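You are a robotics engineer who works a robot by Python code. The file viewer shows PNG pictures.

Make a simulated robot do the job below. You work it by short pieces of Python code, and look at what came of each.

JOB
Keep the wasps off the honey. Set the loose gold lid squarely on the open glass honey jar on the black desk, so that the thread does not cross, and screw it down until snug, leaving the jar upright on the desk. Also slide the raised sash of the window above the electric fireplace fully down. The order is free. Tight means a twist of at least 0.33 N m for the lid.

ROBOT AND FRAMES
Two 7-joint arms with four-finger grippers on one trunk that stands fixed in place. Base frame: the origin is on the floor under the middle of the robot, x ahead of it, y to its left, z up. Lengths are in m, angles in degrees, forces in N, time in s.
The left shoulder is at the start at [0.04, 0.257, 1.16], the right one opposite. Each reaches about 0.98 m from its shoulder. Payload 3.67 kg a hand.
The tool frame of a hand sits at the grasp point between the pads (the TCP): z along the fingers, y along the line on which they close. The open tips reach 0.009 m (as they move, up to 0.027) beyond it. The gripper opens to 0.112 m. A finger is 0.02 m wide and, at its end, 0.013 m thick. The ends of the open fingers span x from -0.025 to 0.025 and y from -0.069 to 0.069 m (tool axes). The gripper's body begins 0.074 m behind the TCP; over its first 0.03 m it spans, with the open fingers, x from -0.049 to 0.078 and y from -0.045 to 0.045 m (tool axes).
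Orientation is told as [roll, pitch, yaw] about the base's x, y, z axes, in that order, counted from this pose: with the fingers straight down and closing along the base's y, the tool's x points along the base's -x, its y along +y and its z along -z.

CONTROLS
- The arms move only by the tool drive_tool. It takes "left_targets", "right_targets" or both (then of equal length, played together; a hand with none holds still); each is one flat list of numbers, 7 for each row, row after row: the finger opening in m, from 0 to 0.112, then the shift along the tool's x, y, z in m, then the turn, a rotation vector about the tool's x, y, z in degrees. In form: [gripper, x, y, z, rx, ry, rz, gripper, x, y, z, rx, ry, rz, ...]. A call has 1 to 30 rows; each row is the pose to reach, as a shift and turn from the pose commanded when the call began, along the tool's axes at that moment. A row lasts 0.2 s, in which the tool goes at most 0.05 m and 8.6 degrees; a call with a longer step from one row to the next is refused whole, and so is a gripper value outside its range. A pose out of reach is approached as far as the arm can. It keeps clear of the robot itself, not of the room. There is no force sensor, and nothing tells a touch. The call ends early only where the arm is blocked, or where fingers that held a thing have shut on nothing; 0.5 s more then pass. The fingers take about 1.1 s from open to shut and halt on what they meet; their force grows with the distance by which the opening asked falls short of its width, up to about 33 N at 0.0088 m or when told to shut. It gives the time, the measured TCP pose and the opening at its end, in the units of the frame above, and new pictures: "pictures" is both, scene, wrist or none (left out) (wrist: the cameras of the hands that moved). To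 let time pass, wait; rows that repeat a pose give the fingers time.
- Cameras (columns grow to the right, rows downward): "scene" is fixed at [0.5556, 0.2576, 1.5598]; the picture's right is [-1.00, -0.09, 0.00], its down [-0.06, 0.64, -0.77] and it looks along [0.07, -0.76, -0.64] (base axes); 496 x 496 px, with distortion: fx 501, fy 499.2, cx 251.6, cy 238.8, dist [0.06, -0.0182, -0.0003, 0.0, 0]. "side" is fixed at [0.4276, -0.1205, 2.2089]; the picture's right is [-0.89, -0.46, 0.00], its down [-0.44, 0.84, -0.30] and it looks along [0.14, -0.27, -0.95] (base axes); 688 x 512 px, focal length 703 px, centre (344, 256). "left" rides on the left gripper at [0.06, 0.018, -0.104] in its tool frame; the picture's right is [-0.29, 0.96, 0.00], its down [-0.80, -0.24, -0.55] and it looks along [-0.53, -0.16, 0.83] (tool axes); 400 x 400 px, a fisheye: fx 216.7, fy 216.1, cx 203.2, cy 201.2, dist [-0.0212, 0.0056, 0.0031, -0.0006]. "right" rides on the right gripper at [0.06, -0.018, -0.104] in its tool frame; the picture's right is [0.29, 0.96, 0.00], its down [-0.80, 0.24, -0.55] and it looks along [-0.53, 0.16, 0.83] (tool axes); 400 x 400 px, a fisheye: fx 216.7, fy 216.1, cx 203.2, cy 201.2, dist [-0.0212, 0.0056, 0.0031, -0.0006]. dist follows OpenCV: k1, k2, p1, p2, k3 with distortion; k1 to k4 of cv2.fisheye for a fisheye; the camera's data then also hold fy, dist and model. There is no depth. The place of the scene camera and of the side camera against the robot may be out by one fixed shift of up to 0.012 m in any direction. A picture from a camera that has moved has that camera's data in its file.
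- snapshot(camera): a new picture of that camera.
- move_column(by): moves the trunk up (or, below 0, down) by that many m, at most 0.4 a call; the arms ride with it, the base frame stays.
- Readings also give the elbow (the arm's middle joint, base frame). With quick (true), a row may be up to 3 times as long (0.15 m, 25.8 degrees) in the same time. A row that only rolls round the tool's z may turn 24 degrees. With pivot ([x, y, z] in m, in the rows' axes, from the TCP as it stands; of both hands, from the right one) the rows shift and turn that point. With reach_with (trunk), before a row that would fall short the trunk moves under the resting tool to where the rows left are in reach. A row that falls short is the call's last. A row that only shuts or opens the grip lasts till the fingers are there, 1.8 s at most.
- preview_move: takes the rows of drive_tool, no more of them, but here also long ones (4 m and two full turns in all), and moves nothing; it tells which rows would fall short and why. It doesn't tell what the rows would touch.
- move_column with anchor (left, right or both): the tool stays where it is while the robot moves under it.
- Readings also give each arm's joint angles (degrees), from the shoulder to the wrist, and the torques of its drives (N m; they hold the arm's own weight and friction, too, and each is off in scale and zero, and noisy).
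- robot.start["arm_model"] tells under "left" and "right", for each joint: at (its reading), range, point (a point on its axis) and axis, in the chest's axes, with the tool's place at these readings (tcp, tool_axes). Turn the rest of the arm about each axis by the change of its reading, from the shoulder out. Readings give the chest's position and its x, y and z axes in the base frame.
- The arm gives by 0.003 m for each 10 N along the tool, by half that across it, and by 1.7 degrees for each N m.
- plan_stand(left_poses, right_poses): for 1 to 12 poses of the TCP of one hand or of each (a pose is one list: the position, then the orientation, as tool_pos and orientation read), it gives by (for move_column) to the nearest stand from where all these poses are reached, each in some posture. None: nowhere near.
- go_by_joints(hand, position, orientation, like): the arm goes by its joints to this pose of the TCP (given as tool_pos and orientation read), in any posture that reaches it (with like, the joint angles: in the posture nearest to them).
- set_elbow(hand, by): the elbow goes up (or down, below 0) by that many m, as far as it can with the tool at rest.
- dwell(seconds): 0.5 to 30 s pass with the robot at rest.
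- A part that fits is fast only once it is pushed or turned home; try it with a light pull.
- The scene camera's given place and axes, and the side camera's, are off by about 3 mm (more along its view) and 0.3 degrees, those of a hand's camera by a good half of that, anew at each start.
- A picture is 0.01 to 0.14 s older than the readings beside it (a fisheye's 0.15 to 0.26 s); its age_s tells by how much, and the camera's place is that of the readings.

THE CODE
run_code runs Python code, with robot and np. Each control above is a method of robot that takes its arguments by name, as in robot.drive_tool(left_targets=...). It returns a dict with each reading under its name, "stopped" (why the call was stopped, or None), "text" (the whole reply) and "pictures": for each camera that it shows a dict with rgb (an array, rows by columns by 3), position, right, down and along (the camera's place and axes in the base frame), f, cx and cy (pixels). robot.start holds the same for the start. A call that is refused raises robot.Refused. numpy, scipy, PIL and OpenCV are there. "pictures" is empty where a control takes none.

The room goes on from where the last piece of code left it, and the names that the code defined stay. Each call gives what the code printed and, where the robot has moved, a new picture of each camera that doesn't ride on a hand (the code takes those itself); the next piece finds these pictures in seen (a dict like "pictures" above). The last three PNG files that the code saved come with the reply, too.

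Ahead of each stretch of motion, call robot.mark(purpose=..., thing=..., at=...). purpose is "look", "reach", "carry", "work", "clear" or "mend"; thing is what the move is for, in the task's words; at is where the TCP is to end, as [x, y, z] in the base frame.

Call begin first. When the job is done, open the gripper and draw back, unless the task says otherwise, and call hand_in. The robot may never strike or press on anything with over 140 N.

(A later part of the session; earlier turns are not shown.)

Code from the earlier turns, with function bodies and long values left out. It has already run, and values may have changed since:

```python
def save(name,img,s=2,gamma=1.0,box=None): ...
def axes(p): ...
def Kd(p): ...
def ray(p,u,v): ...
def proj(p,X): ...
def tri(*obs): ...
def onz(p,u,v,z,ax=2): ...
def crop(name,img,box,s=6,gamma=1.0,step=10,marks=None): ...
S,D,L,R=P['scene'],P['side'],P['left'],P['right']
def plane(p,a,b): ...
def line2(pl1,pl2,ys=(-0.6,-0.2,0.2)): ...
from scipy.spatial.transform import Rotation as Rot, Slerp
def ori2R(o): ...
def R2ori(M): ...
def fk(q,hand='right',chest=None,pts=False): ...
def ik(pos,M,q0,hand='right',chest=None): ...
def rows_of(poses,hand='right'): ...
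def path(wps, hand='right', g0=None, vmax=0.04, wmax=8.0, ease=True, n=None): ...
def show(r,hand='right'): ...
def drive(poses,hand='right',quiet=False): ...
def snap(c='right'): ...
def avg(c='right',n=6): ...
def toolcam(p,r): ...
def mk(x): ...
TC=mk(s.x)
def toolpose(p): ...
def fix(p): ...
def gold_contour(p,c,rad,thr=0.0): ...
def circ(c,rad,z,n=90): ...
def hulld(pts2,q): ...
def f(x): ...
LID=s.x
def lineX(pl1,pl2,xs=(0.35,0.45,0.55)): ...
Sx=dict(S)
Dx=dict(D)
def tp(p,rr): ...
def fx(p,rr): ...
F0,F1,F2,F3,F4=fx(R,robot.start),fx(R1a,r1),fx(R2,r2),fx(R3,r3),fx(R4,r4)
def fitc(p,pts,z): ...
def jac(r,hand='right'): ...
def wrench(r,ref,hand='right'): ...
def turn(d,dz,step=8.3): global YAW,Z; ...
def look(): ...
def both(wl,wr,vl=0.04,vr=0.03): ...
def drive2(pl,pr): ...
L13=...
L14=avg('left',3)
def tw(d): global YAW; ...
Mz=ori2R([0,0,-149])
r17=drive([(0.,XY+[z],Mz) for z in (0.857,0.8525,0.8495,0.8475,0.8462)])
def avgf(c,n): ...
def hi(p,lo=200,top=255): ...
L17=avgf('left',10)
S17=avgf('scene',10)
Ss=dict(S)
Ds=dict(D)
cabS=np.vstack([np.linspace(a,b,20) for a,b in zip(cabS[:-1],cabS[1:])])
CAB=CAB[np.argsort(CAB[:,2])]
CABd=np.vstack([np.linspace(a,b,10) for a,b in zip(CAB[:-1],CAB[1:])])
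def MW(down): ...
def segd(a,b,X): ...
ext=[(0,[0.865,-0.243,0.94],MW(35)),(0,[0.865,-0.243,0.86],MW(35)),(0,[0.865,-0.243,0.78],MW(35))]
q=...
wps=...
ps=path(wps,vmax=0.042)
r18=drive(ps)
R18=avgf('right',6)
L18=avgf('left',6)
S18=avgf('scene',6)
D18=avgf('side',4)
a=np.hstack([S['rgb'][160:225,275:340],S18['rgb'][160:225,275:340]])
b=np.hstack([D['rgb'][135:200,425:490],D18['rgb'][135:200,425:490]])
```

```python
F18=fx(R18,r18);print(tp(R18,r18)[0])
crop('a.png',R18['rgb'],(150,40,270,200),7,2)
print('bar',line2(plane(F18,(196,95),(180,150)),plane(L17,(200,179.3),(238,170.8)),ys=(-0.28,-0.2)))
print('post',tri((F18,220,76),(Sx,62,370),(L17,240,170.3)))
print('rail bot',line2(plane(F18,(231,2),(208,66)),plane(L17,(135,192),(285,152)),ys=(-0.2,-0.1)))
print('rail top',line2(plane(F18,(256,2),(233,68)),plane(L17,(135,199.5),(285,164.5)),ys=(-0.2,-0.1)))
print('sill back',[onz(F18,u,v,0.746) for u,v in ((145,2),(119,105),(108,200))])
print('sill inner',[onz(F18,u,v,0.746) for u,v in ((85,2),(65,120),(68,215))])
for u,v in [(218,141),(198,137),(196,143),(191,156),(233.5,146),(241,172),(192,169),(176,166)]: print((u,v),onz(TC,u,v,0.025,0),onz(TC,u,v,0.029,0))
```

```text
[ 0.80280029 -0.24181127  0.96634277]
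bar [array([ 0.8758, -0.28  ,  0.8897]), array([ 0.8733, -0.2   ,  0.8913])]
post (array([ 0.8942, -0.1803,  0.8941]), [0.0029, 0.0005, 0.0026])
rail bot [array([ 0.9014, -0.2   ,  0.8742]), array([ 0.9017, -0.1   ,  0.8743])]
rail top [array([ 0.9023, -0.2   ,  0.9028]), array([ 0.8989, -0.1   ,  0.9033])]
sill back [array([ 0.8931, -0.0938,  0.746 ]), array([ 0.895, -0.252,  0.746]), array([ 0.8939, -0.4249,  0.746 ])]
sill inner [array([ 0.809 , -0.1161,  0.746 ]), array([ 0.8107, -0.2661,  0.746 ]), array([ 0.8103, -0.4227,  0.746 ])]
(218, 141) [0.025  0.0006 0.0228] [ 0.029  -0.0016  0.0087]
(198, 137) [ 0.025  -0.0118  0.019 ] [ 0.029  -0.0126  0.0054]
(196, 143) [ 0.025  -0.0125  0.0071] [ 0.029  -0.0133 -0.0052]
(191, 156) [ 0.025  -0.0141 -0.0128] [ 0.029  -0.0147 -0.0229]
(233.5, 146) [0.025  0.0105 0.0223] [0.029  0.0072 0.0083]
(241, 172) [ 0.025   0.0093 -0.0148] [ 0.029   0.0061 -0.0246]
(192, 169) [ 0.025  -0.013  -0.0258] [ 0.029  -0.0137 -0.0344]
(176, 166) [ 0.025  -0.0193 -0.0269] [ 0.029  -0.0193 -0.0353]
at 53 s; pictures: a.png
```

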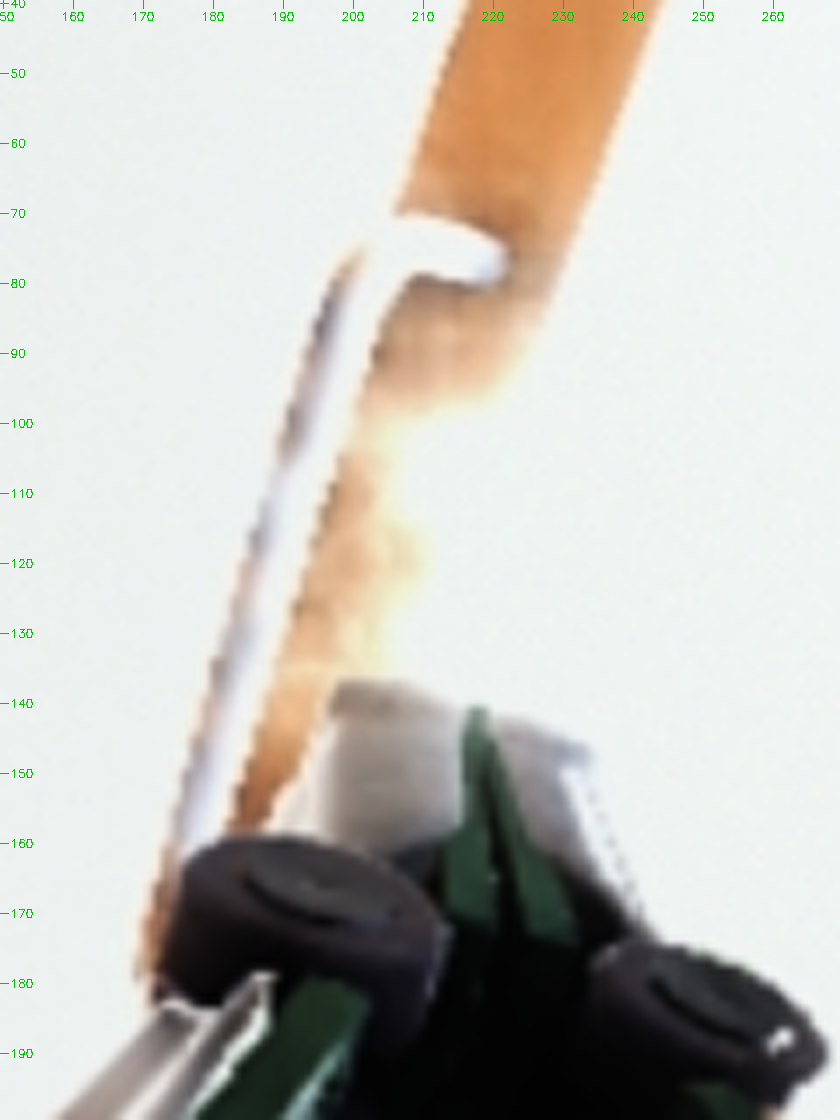

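```python
WX=[0.868,-0.2435];M22=MW(22)
ps=path([(0.,[0.858,-0.2435,0.938],MW(24)),(0.,WX+[0.92],M22)],vmax=0.018)
print(robot.preview_move(right_targets=rows_of(ps+[(0.,WX+[0.85],M22),(0.,WX+[0.76],M22)]))['text'])
r19=drive(ps)
R19=avgf('right',4);L19=avgf('left',4);S19=avgf('scene',4);F19=fx(R19,r19);print(tp(R19,r19)[0])
ys=np.linspace(-0.3,-0.185,24)
def sashpts(dz): return np.array([[0.875,y,0.891+dz] for y in ys]+[[0.90,y,z+dz] for y in np.linspace(-0.4,-0.1,31) for z in (0.874,0.903)])
crop('a.png',R19['rgb'],(0,0,400,300),2.7,2,step=20,marks=proj(F19,sashpts(0)))
crop('b.png',hi(S19,120),(20,250,200,420),6)
```

```text
every row is in reach
t 54.9 stopped None 
 pos [0.8692, -0.247, 0.9192] cmd [ 0.868  -0.2435  0.92  ] 
 ori [68.0, -0.1, -90.2] cmd [ 68.  -0. -90.] gap 0.0001 
 q [56.0, 32.4, -48.2, 78.0, 15.1, -46.3, 134.3] 
 tau [28.54, 2.74, 13.2, 6.75, -0.95, 1.17, -0.01] elbow [0.3096, -0.4268, 0.9324] chest [0.0052, -0.0004, 1.089]
[ 0.87018248 -0.24595947  0.91869393]
at 55 s; pictures: scene, side, a.png, b.png
```

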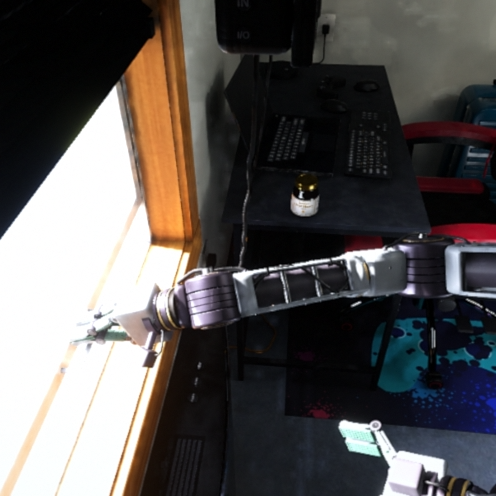

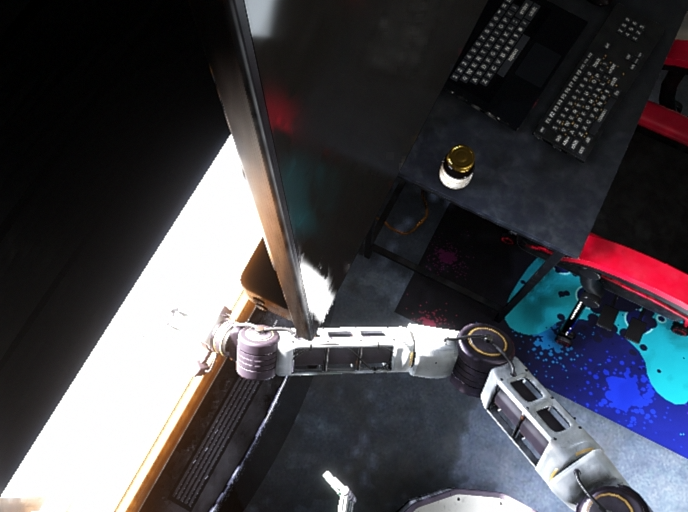

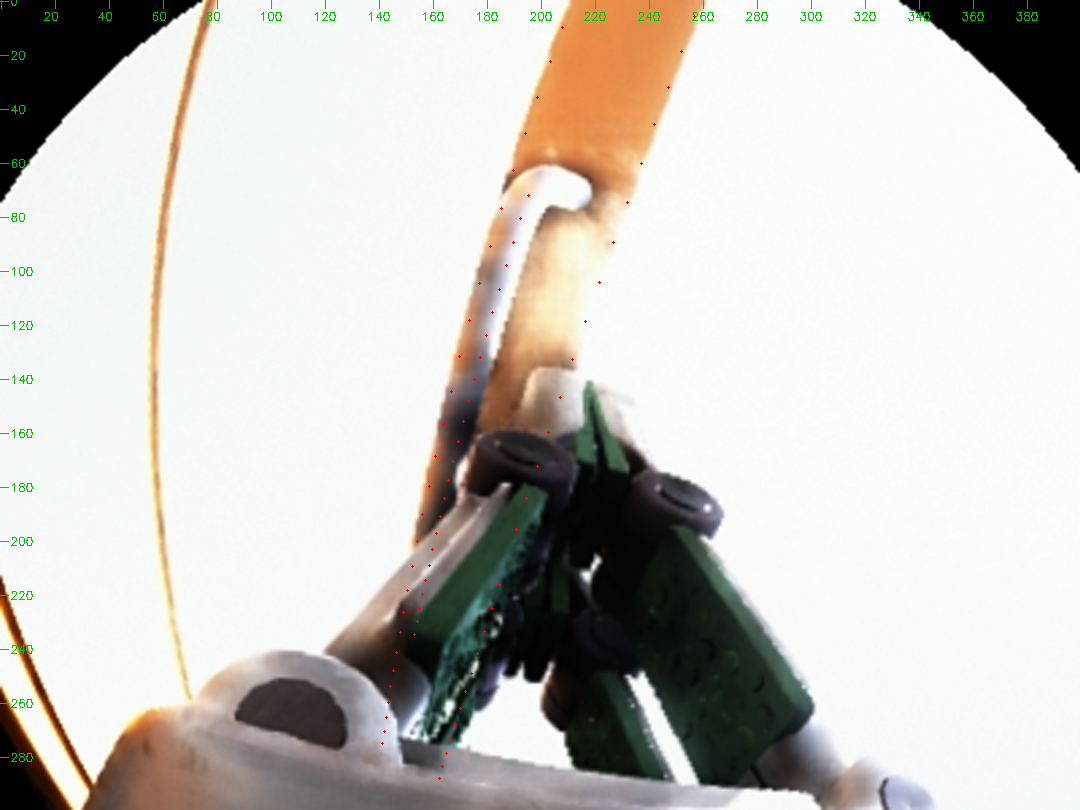

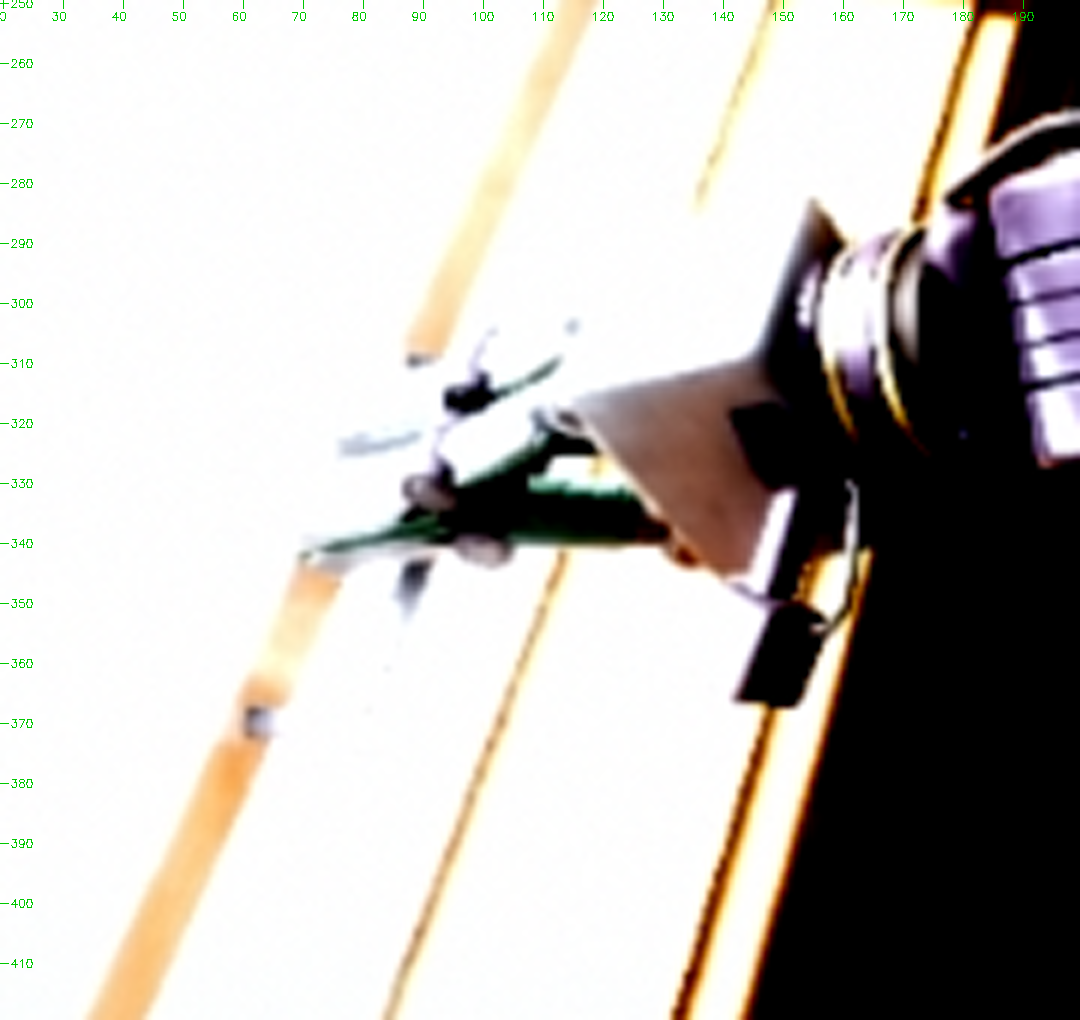

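```python
print('bar by scene',onz(Ss,88.5,346,0.891),onz(Sx,88.5,346,0.891))
robot.mark(purpose='work',thing='raised sash of the window',at=[0.871,-0.245,0.783])
WX=[0.869,-0.242]
r20=drive([(0.,WX+[z],M22) for z in (0.915,0.91,0.904,0.897,0.889,0.88)])
def wr(r,ref):
    d=np.array(r['right_joint torques'])-ref['right_joint torques'];Jt=jac(r);w=1/np.array([1,1,.7,.7,.2,.2,.1])
    return np.linalg.lstsq(Jt[:,:3]*w[:,None],d*w,rcond=None)[0].round(1)
print('F',wr(r20,r19))
R20=avgf('right',3);S20=avgf('scene',3);F20=fx(R20,r20);z=tp(R20,r20)[0];print(z)
crop('a.png',R20['rgb'],(0,0,400,300),2.7,2,step=20,marks=proj(F20,sashpts(z[2]-0.9115)))
crop('b.png',hi(S20,120),(20,250,200,420),6,marks=proj(Ss,sashpts(z[2]-0.9115)))
```

```text
bar by scene [ 0.8711 -0.2247  0.891 ] [ 0.8706 -0.2307  0.891 ]
t 56.5 stopped None 
 pos [0.8699, -0.245, 0.8856] cmd [ 0.869 -0.242  0.88 ] 
 ori [68.3, -0.1, -90.2] cmd [ 68.  -0. -90.] gap 0.0001 
 q [53.6, 31.6, -48.7, 76.0, 11.7, -43.0, 136.8] 
 tau [21.49, 0.6, 8.09, 4.22, 0.01, 0.5, 0.01] elbow [0.3049, -0.4202, 0.9228] chest [0.0043, -0.0012, 1.0905]
F [ 4.6  2.8 -9.7]
[ 0.869692   -0.24394802  0.88568983]
at 57 s; pictures: scene, side, a.png, b.png
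```

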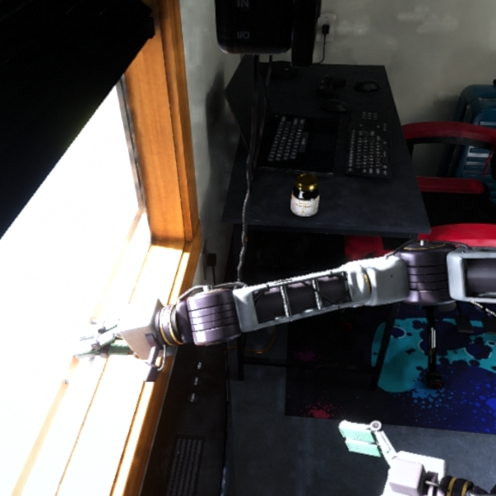

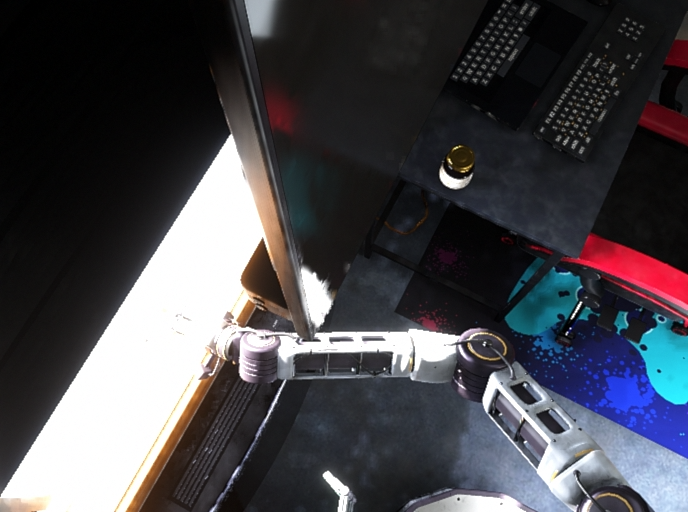

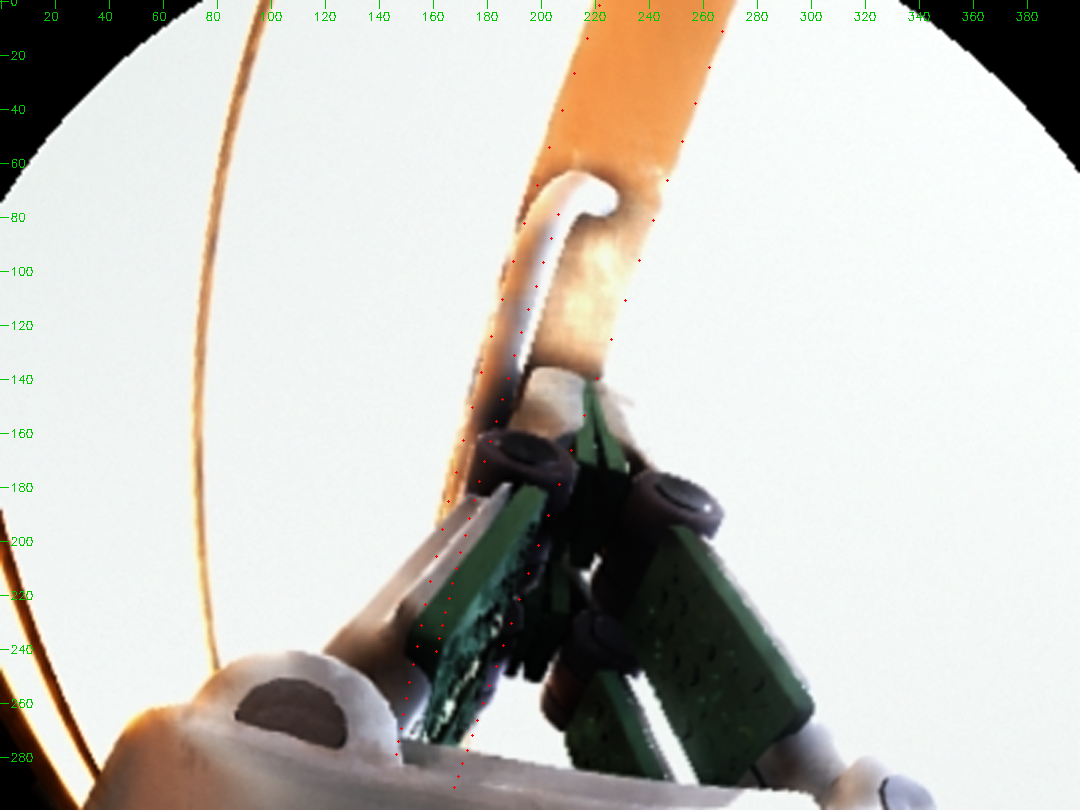

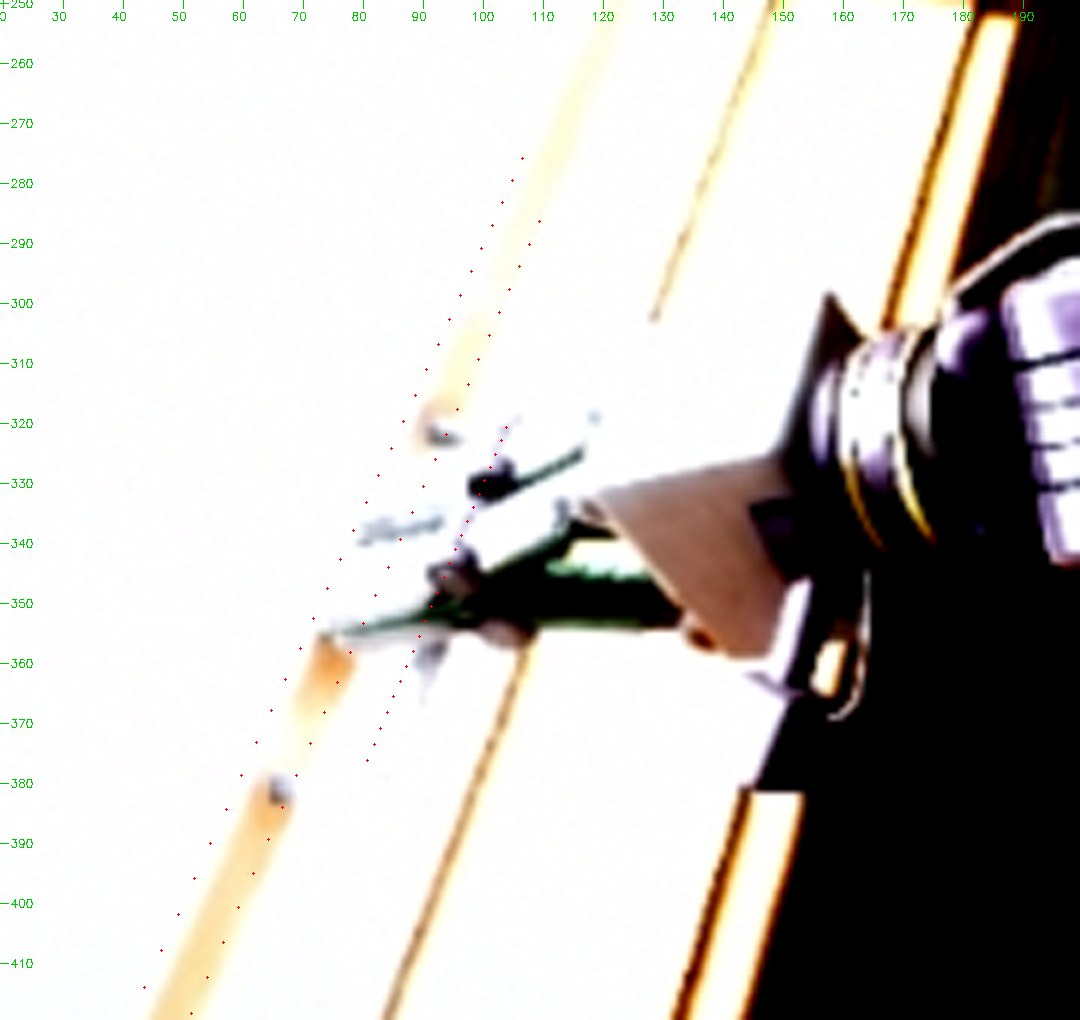

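```python
r21=drive([(0.,WX+[z],M22) for z in (0.872,0.859,0.845,0.831,0.817,0.804,0.794,0.787,0.782,0.778,0.775)])
print('F',wr(r21,r19))
R21=avgf('right',3);S21=avgf('scene',3);F21=fx(R21,r21);z=tp(R21,r21)[0];print(z)
crop('a.png',R21['rgb'],(0,0,400,300),2.7,2,step=20,marks=proj(F21,sashpts(z[2]-0.9115)))
crop('b.png',hi(S21,120),(20,200,220,496),4)
```

```text
t 58.9 stopped None 
 pos [0.8702, -0.2445, 0.7945] cmd [ 0.869 -0.242  0.775] 
 ori [68.9, 0.0, -90.1] cmd [ 68.  -0. -90.] gap 0.0001 
 q [47.4, 27.5, -47.7, 68.2, 1.5, -33.9, 142.0] 
 tau [7.39, -0.05, -0.02, -1.56, 1.67, -1.41, 0.02] elbow [0.2937, -0.3979, 0.8886] chest [0.0005, 0.0008, 1.0876]
F [  0.8   4.6 -26.9]
[ 0.8698044  -0.24341893  0.79454041]
at 59 s; pictures: scene, side, a.png, b.png
```

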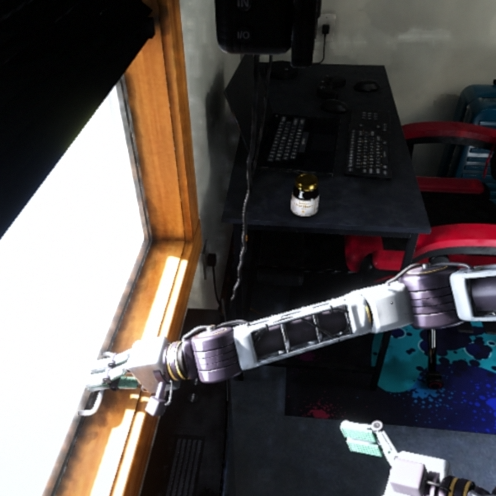

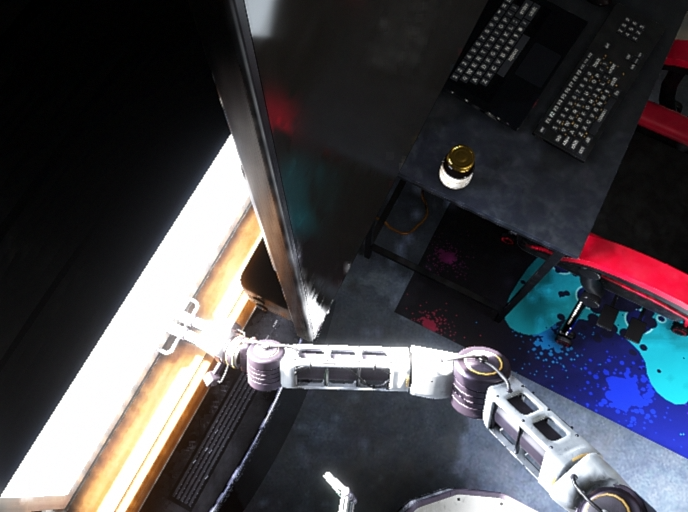

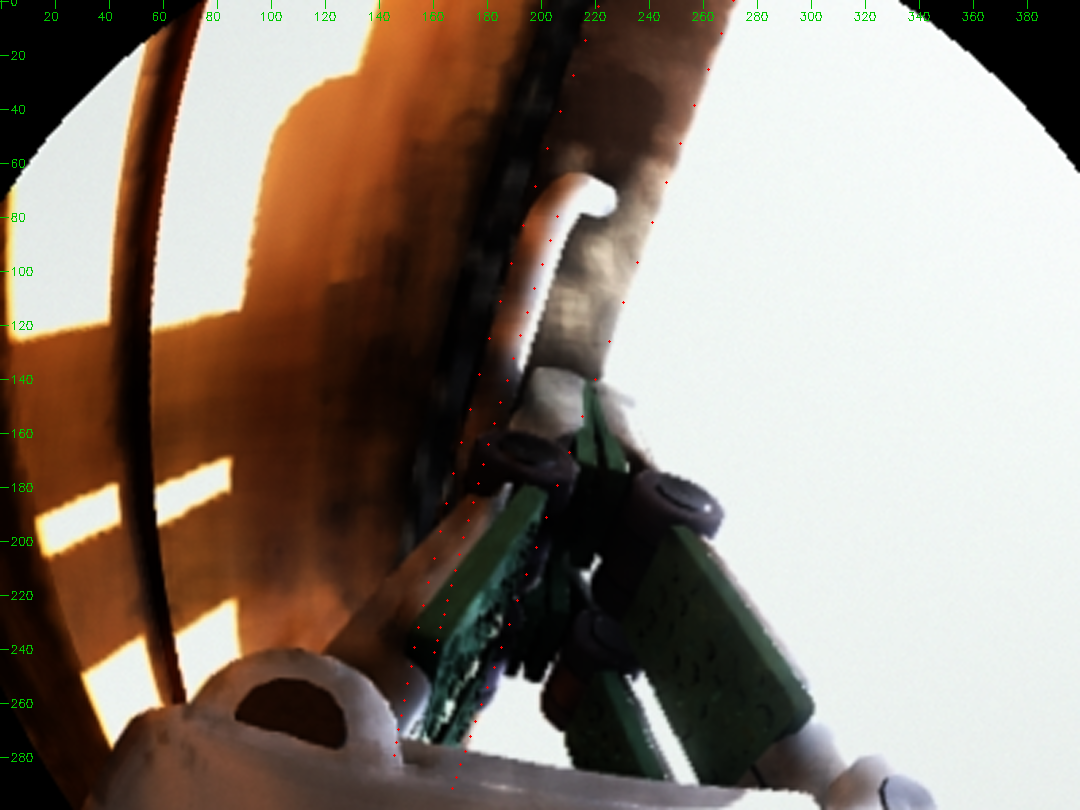

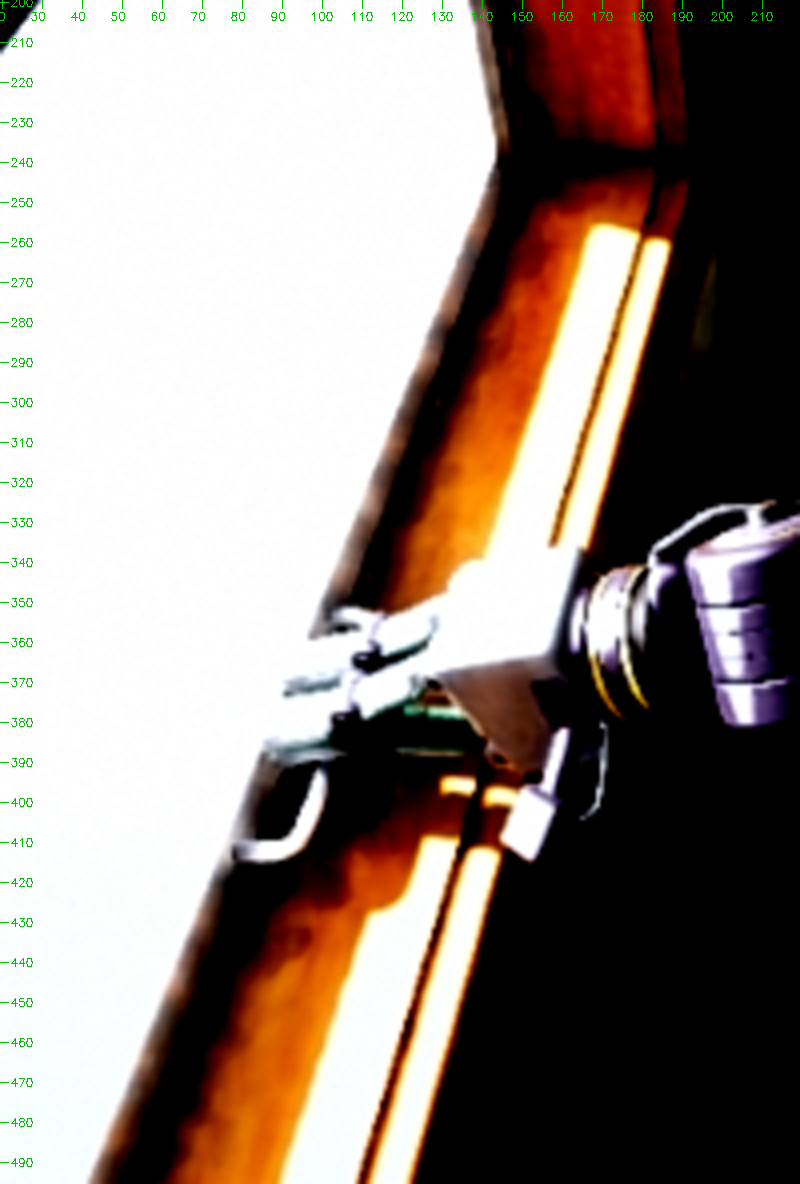

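```python
r22=drive([(0.,WX+[z],M22) for z in (0.771,0.767,0.764,0.762)])
print('F',wr(r22,r19))
R22=avgf('right',4);S22=avgf('scene',4);L22=avgf('left',6);F22=fx(R22,r22);z=tp(R22,r22)[0];print(z)
save('a.png',np.hstack([p['rgb'][0:220,110:290] for p in (R21,R22)]),3.5,0.7)
crop('b.png',L22['rgb'],(80,50,390,200),4,1,step=20)
save('c.png',np.hstack([p['rgb'][340:440,60:150] for p in (S21,S22)]),7,1)
```

```text
t 59.9 stopped None 
 pos [0.87, -0.2445, 0.7943] cmd [ 0.869 -0.242  0.762] 
 ori [69.6, -0.1, -90.1] cmd [ 68.  -0. -90.] gap 0.0001 
 q [47.6, 27.3, -48.4, 67.2, 0.4, -32.9, 143.5] 
 tau [-9.97, -3.52, -8.97, -7.92, 3.78, -3.04, 0.03] elbow [0.2922, -0.3965, 0.8885] chest [-0.001, -0.0004, 1.0896]
F [  3.8   8.9 -48.5]
[ 0.87004629 -0.24338317  0.79404667]
at 60 s; pictures: scene, side, a.png, b.png, c.png
```

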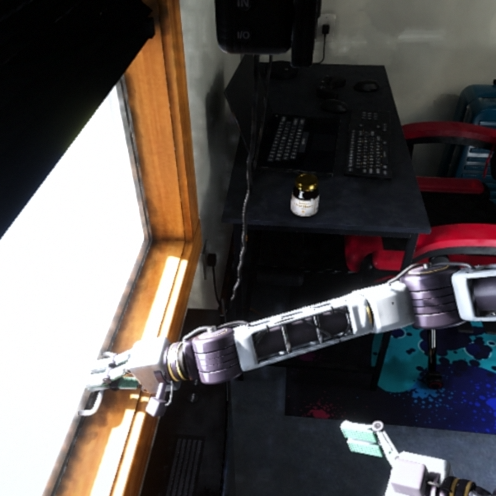

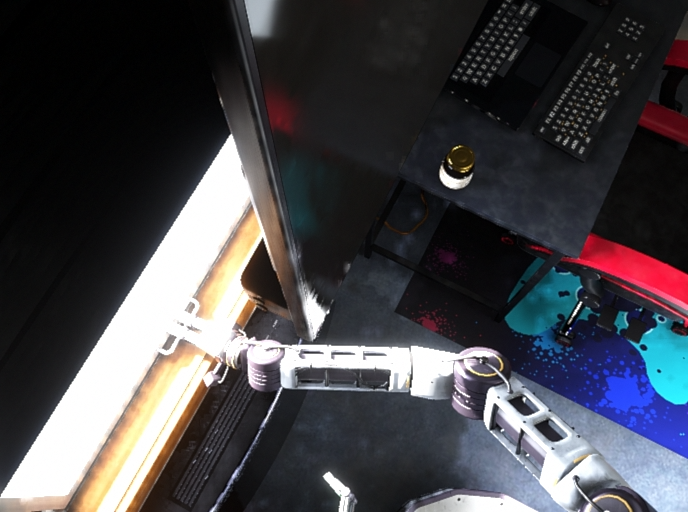

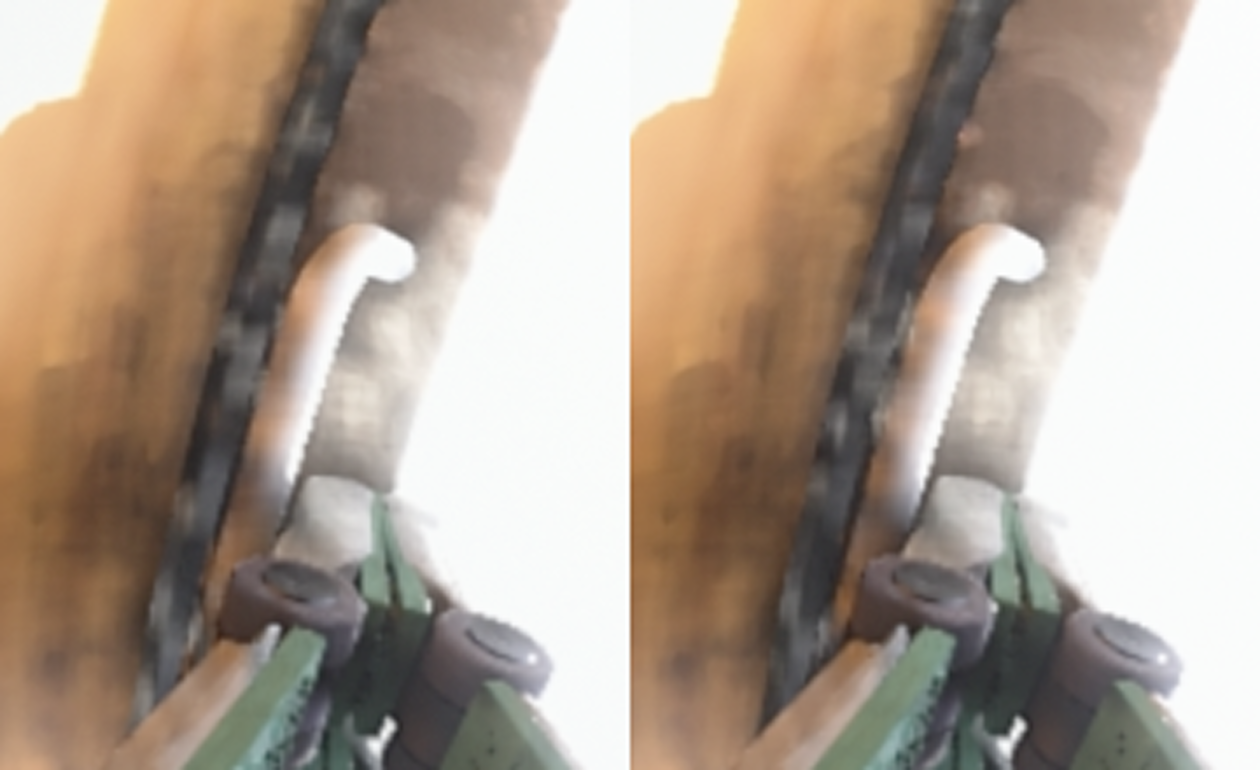

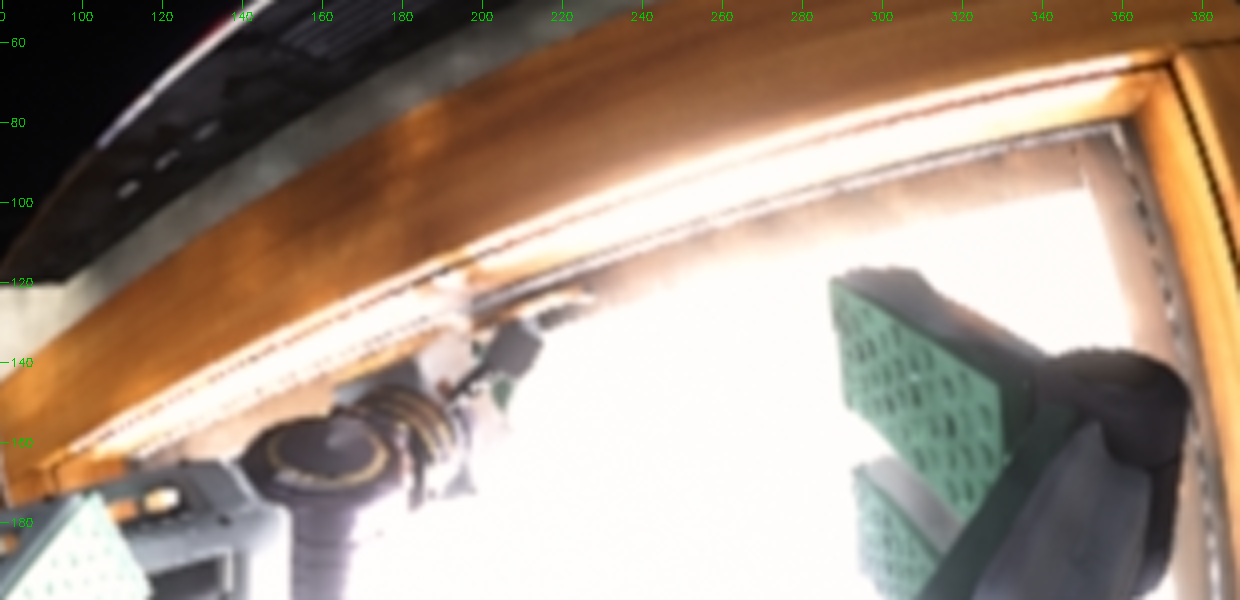

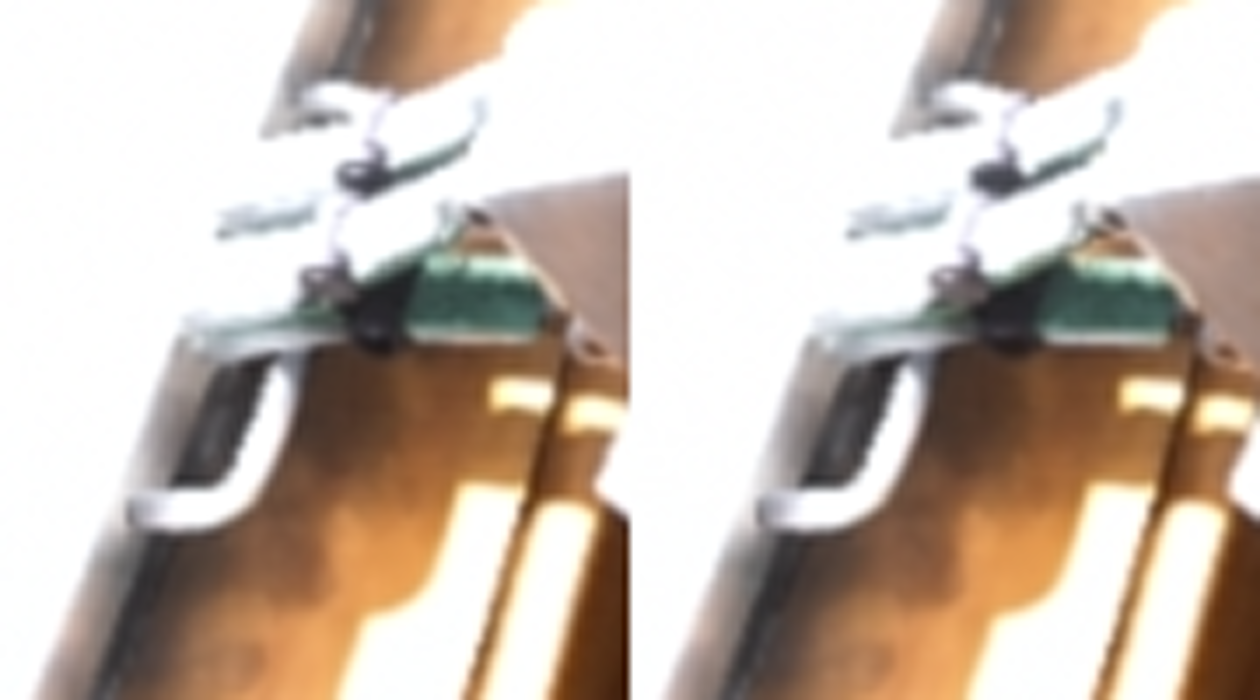

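```python
END=[0.69,-0.255,0.89]
robot.mark(purpose='clear',thing='raised sash of the window',at=END)
ps=path([(0.,[0.868,-0.242,0.805],M22),(0.,[0.83,-0.244,0.845],MW(24)),(0.112,END,MW(32))],vmax=0.025)
print(robot.preview_move(right_targets=rows_of(ps))['text'])
r23=drive(ps)
R23=avgf('right',4);S23=avgf('scene',6);D23=avgf('side',4)
crop('a.png',R23['rgb'],(0,0,400,400),2.5,1,step=20)
save('c.png',np.hstack([p['rgb'][340:440,60:150] for p in (S22,S23)]),7,1)
save('b.png',np.vstack([np.hstack([p['rgb'][50:310,200:460] for p in (S,S23)]),np.hstack([p['rgb'][0:230,400:660] for p in (D,D23)])]),2.3,0.7)
```

```text
every row is in reach
t 62.6 stopped None 
 pos [0.6924, -0.2562, 0.8887] cmd [ 0.69  -0.255  0.89 ] 
 ori [58.2, -0.3, -90.0] cmd [ 58.  -0. -90.] gap 0.1121 
 q [41.3, 52.4, -44.6, 113.5, 21.7, -63.7, 142.3] 
 tau [21.27, 5.53, 14.07, 5.2, -1.09, 0.85, -0.02] elbow [0.2101, -0.522, 0.928] chest [0.0053, -0.0007, 1.0901]
at 63 s; pictures: scene, side, a.png, c.png, b.png
```

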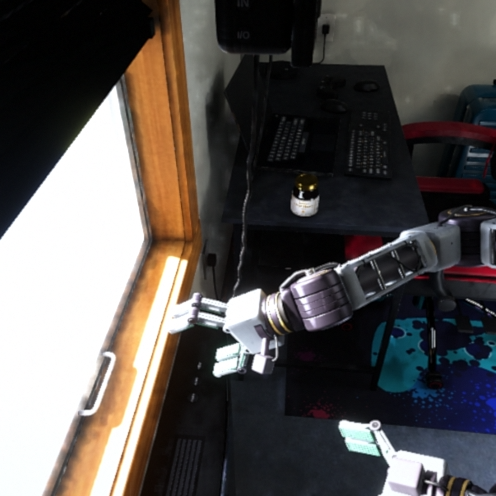

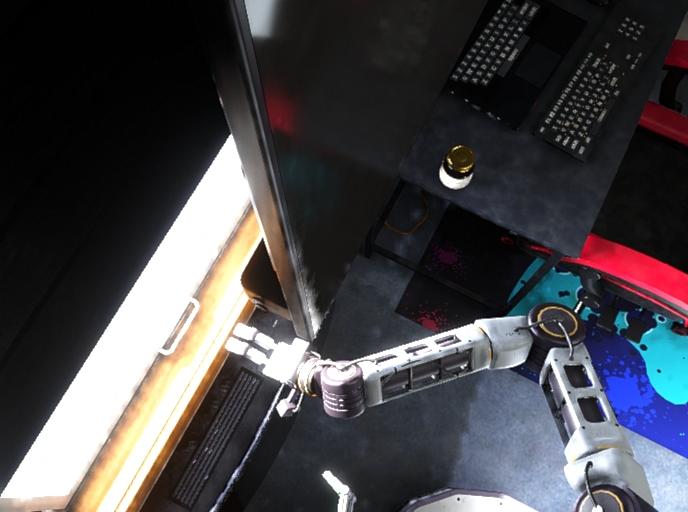

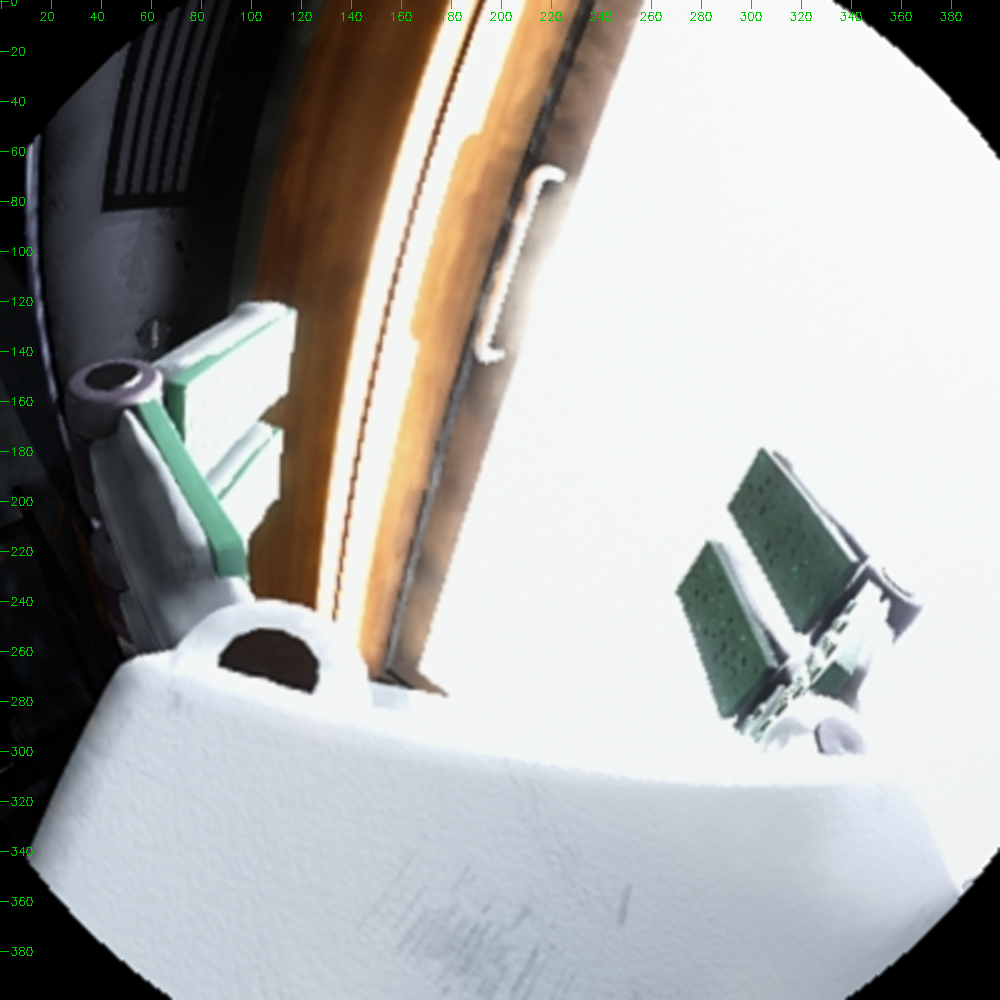

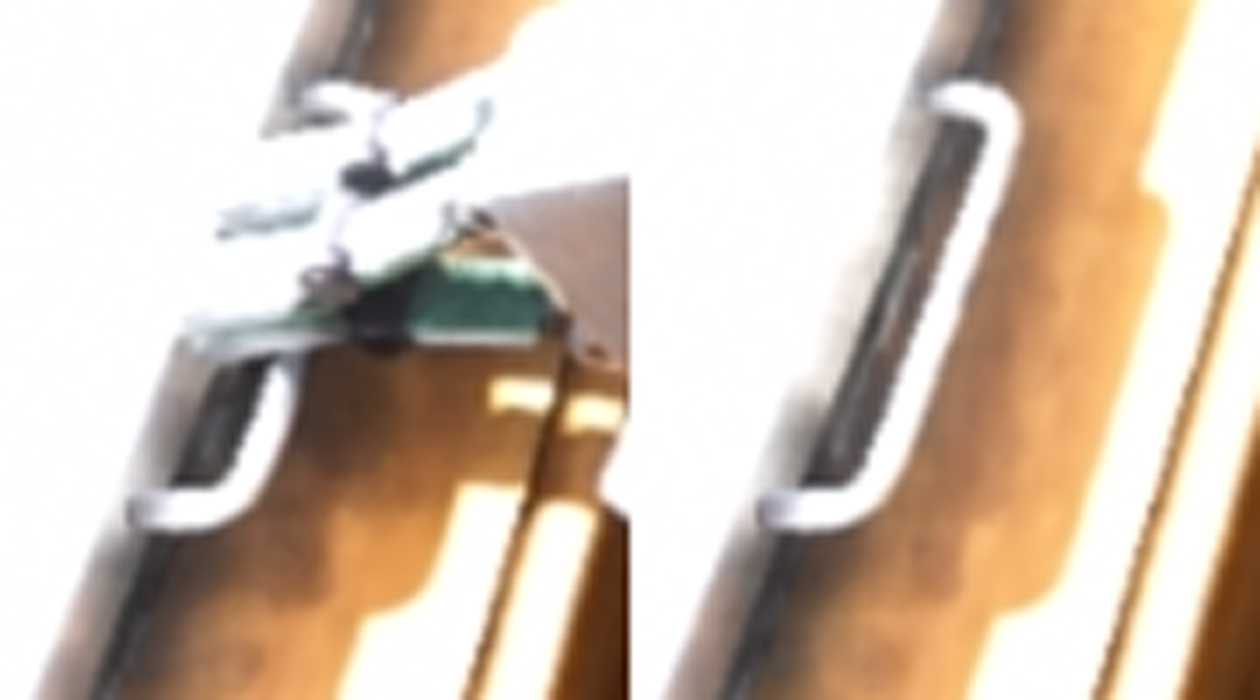

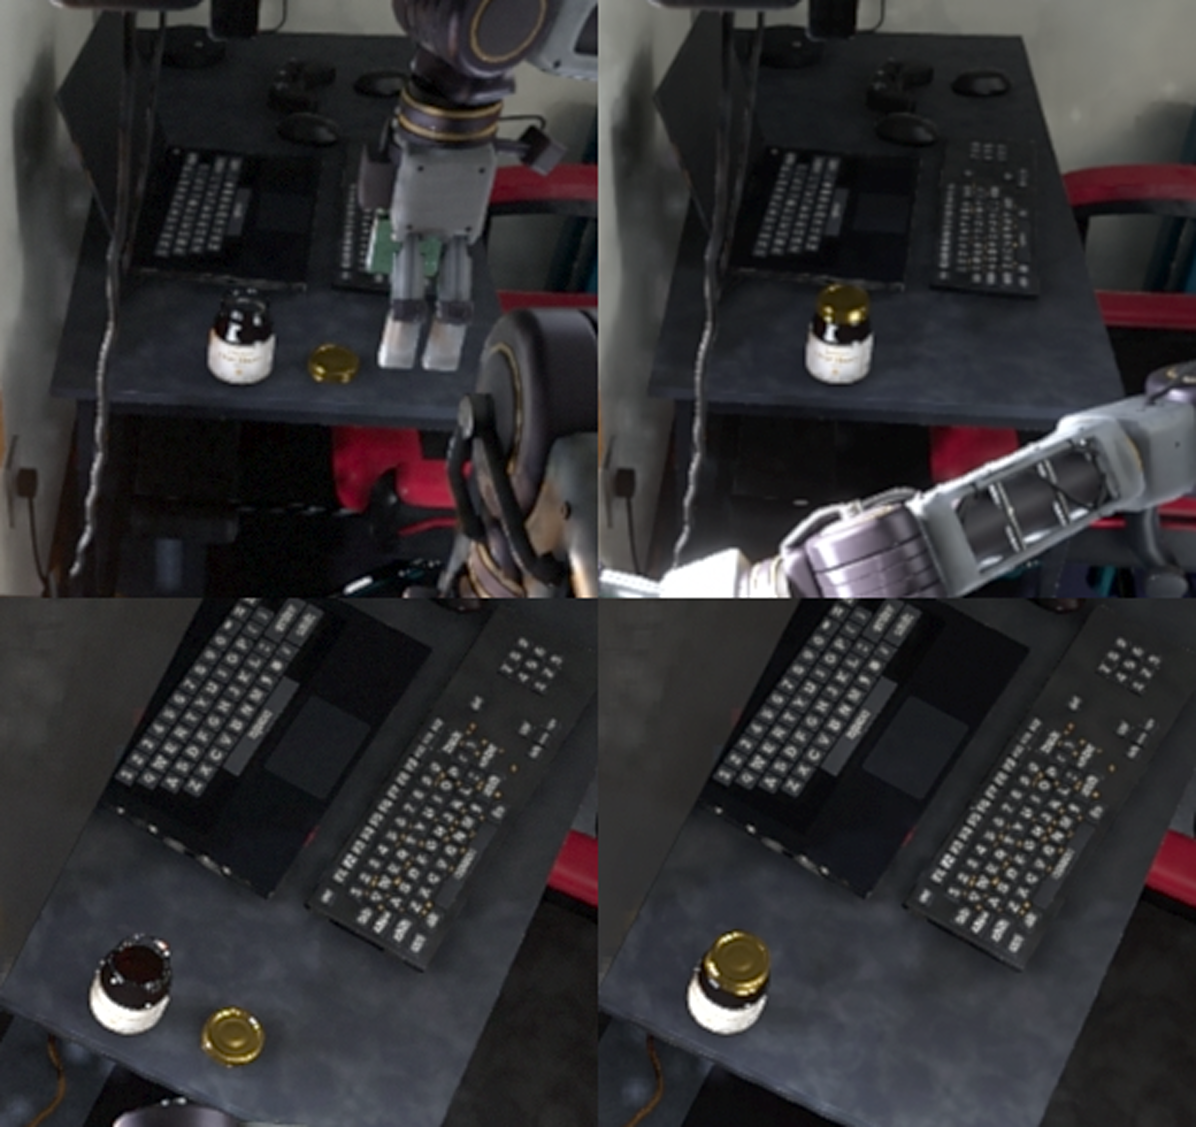

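Request:
hand_in()

```text
Handed in.
```

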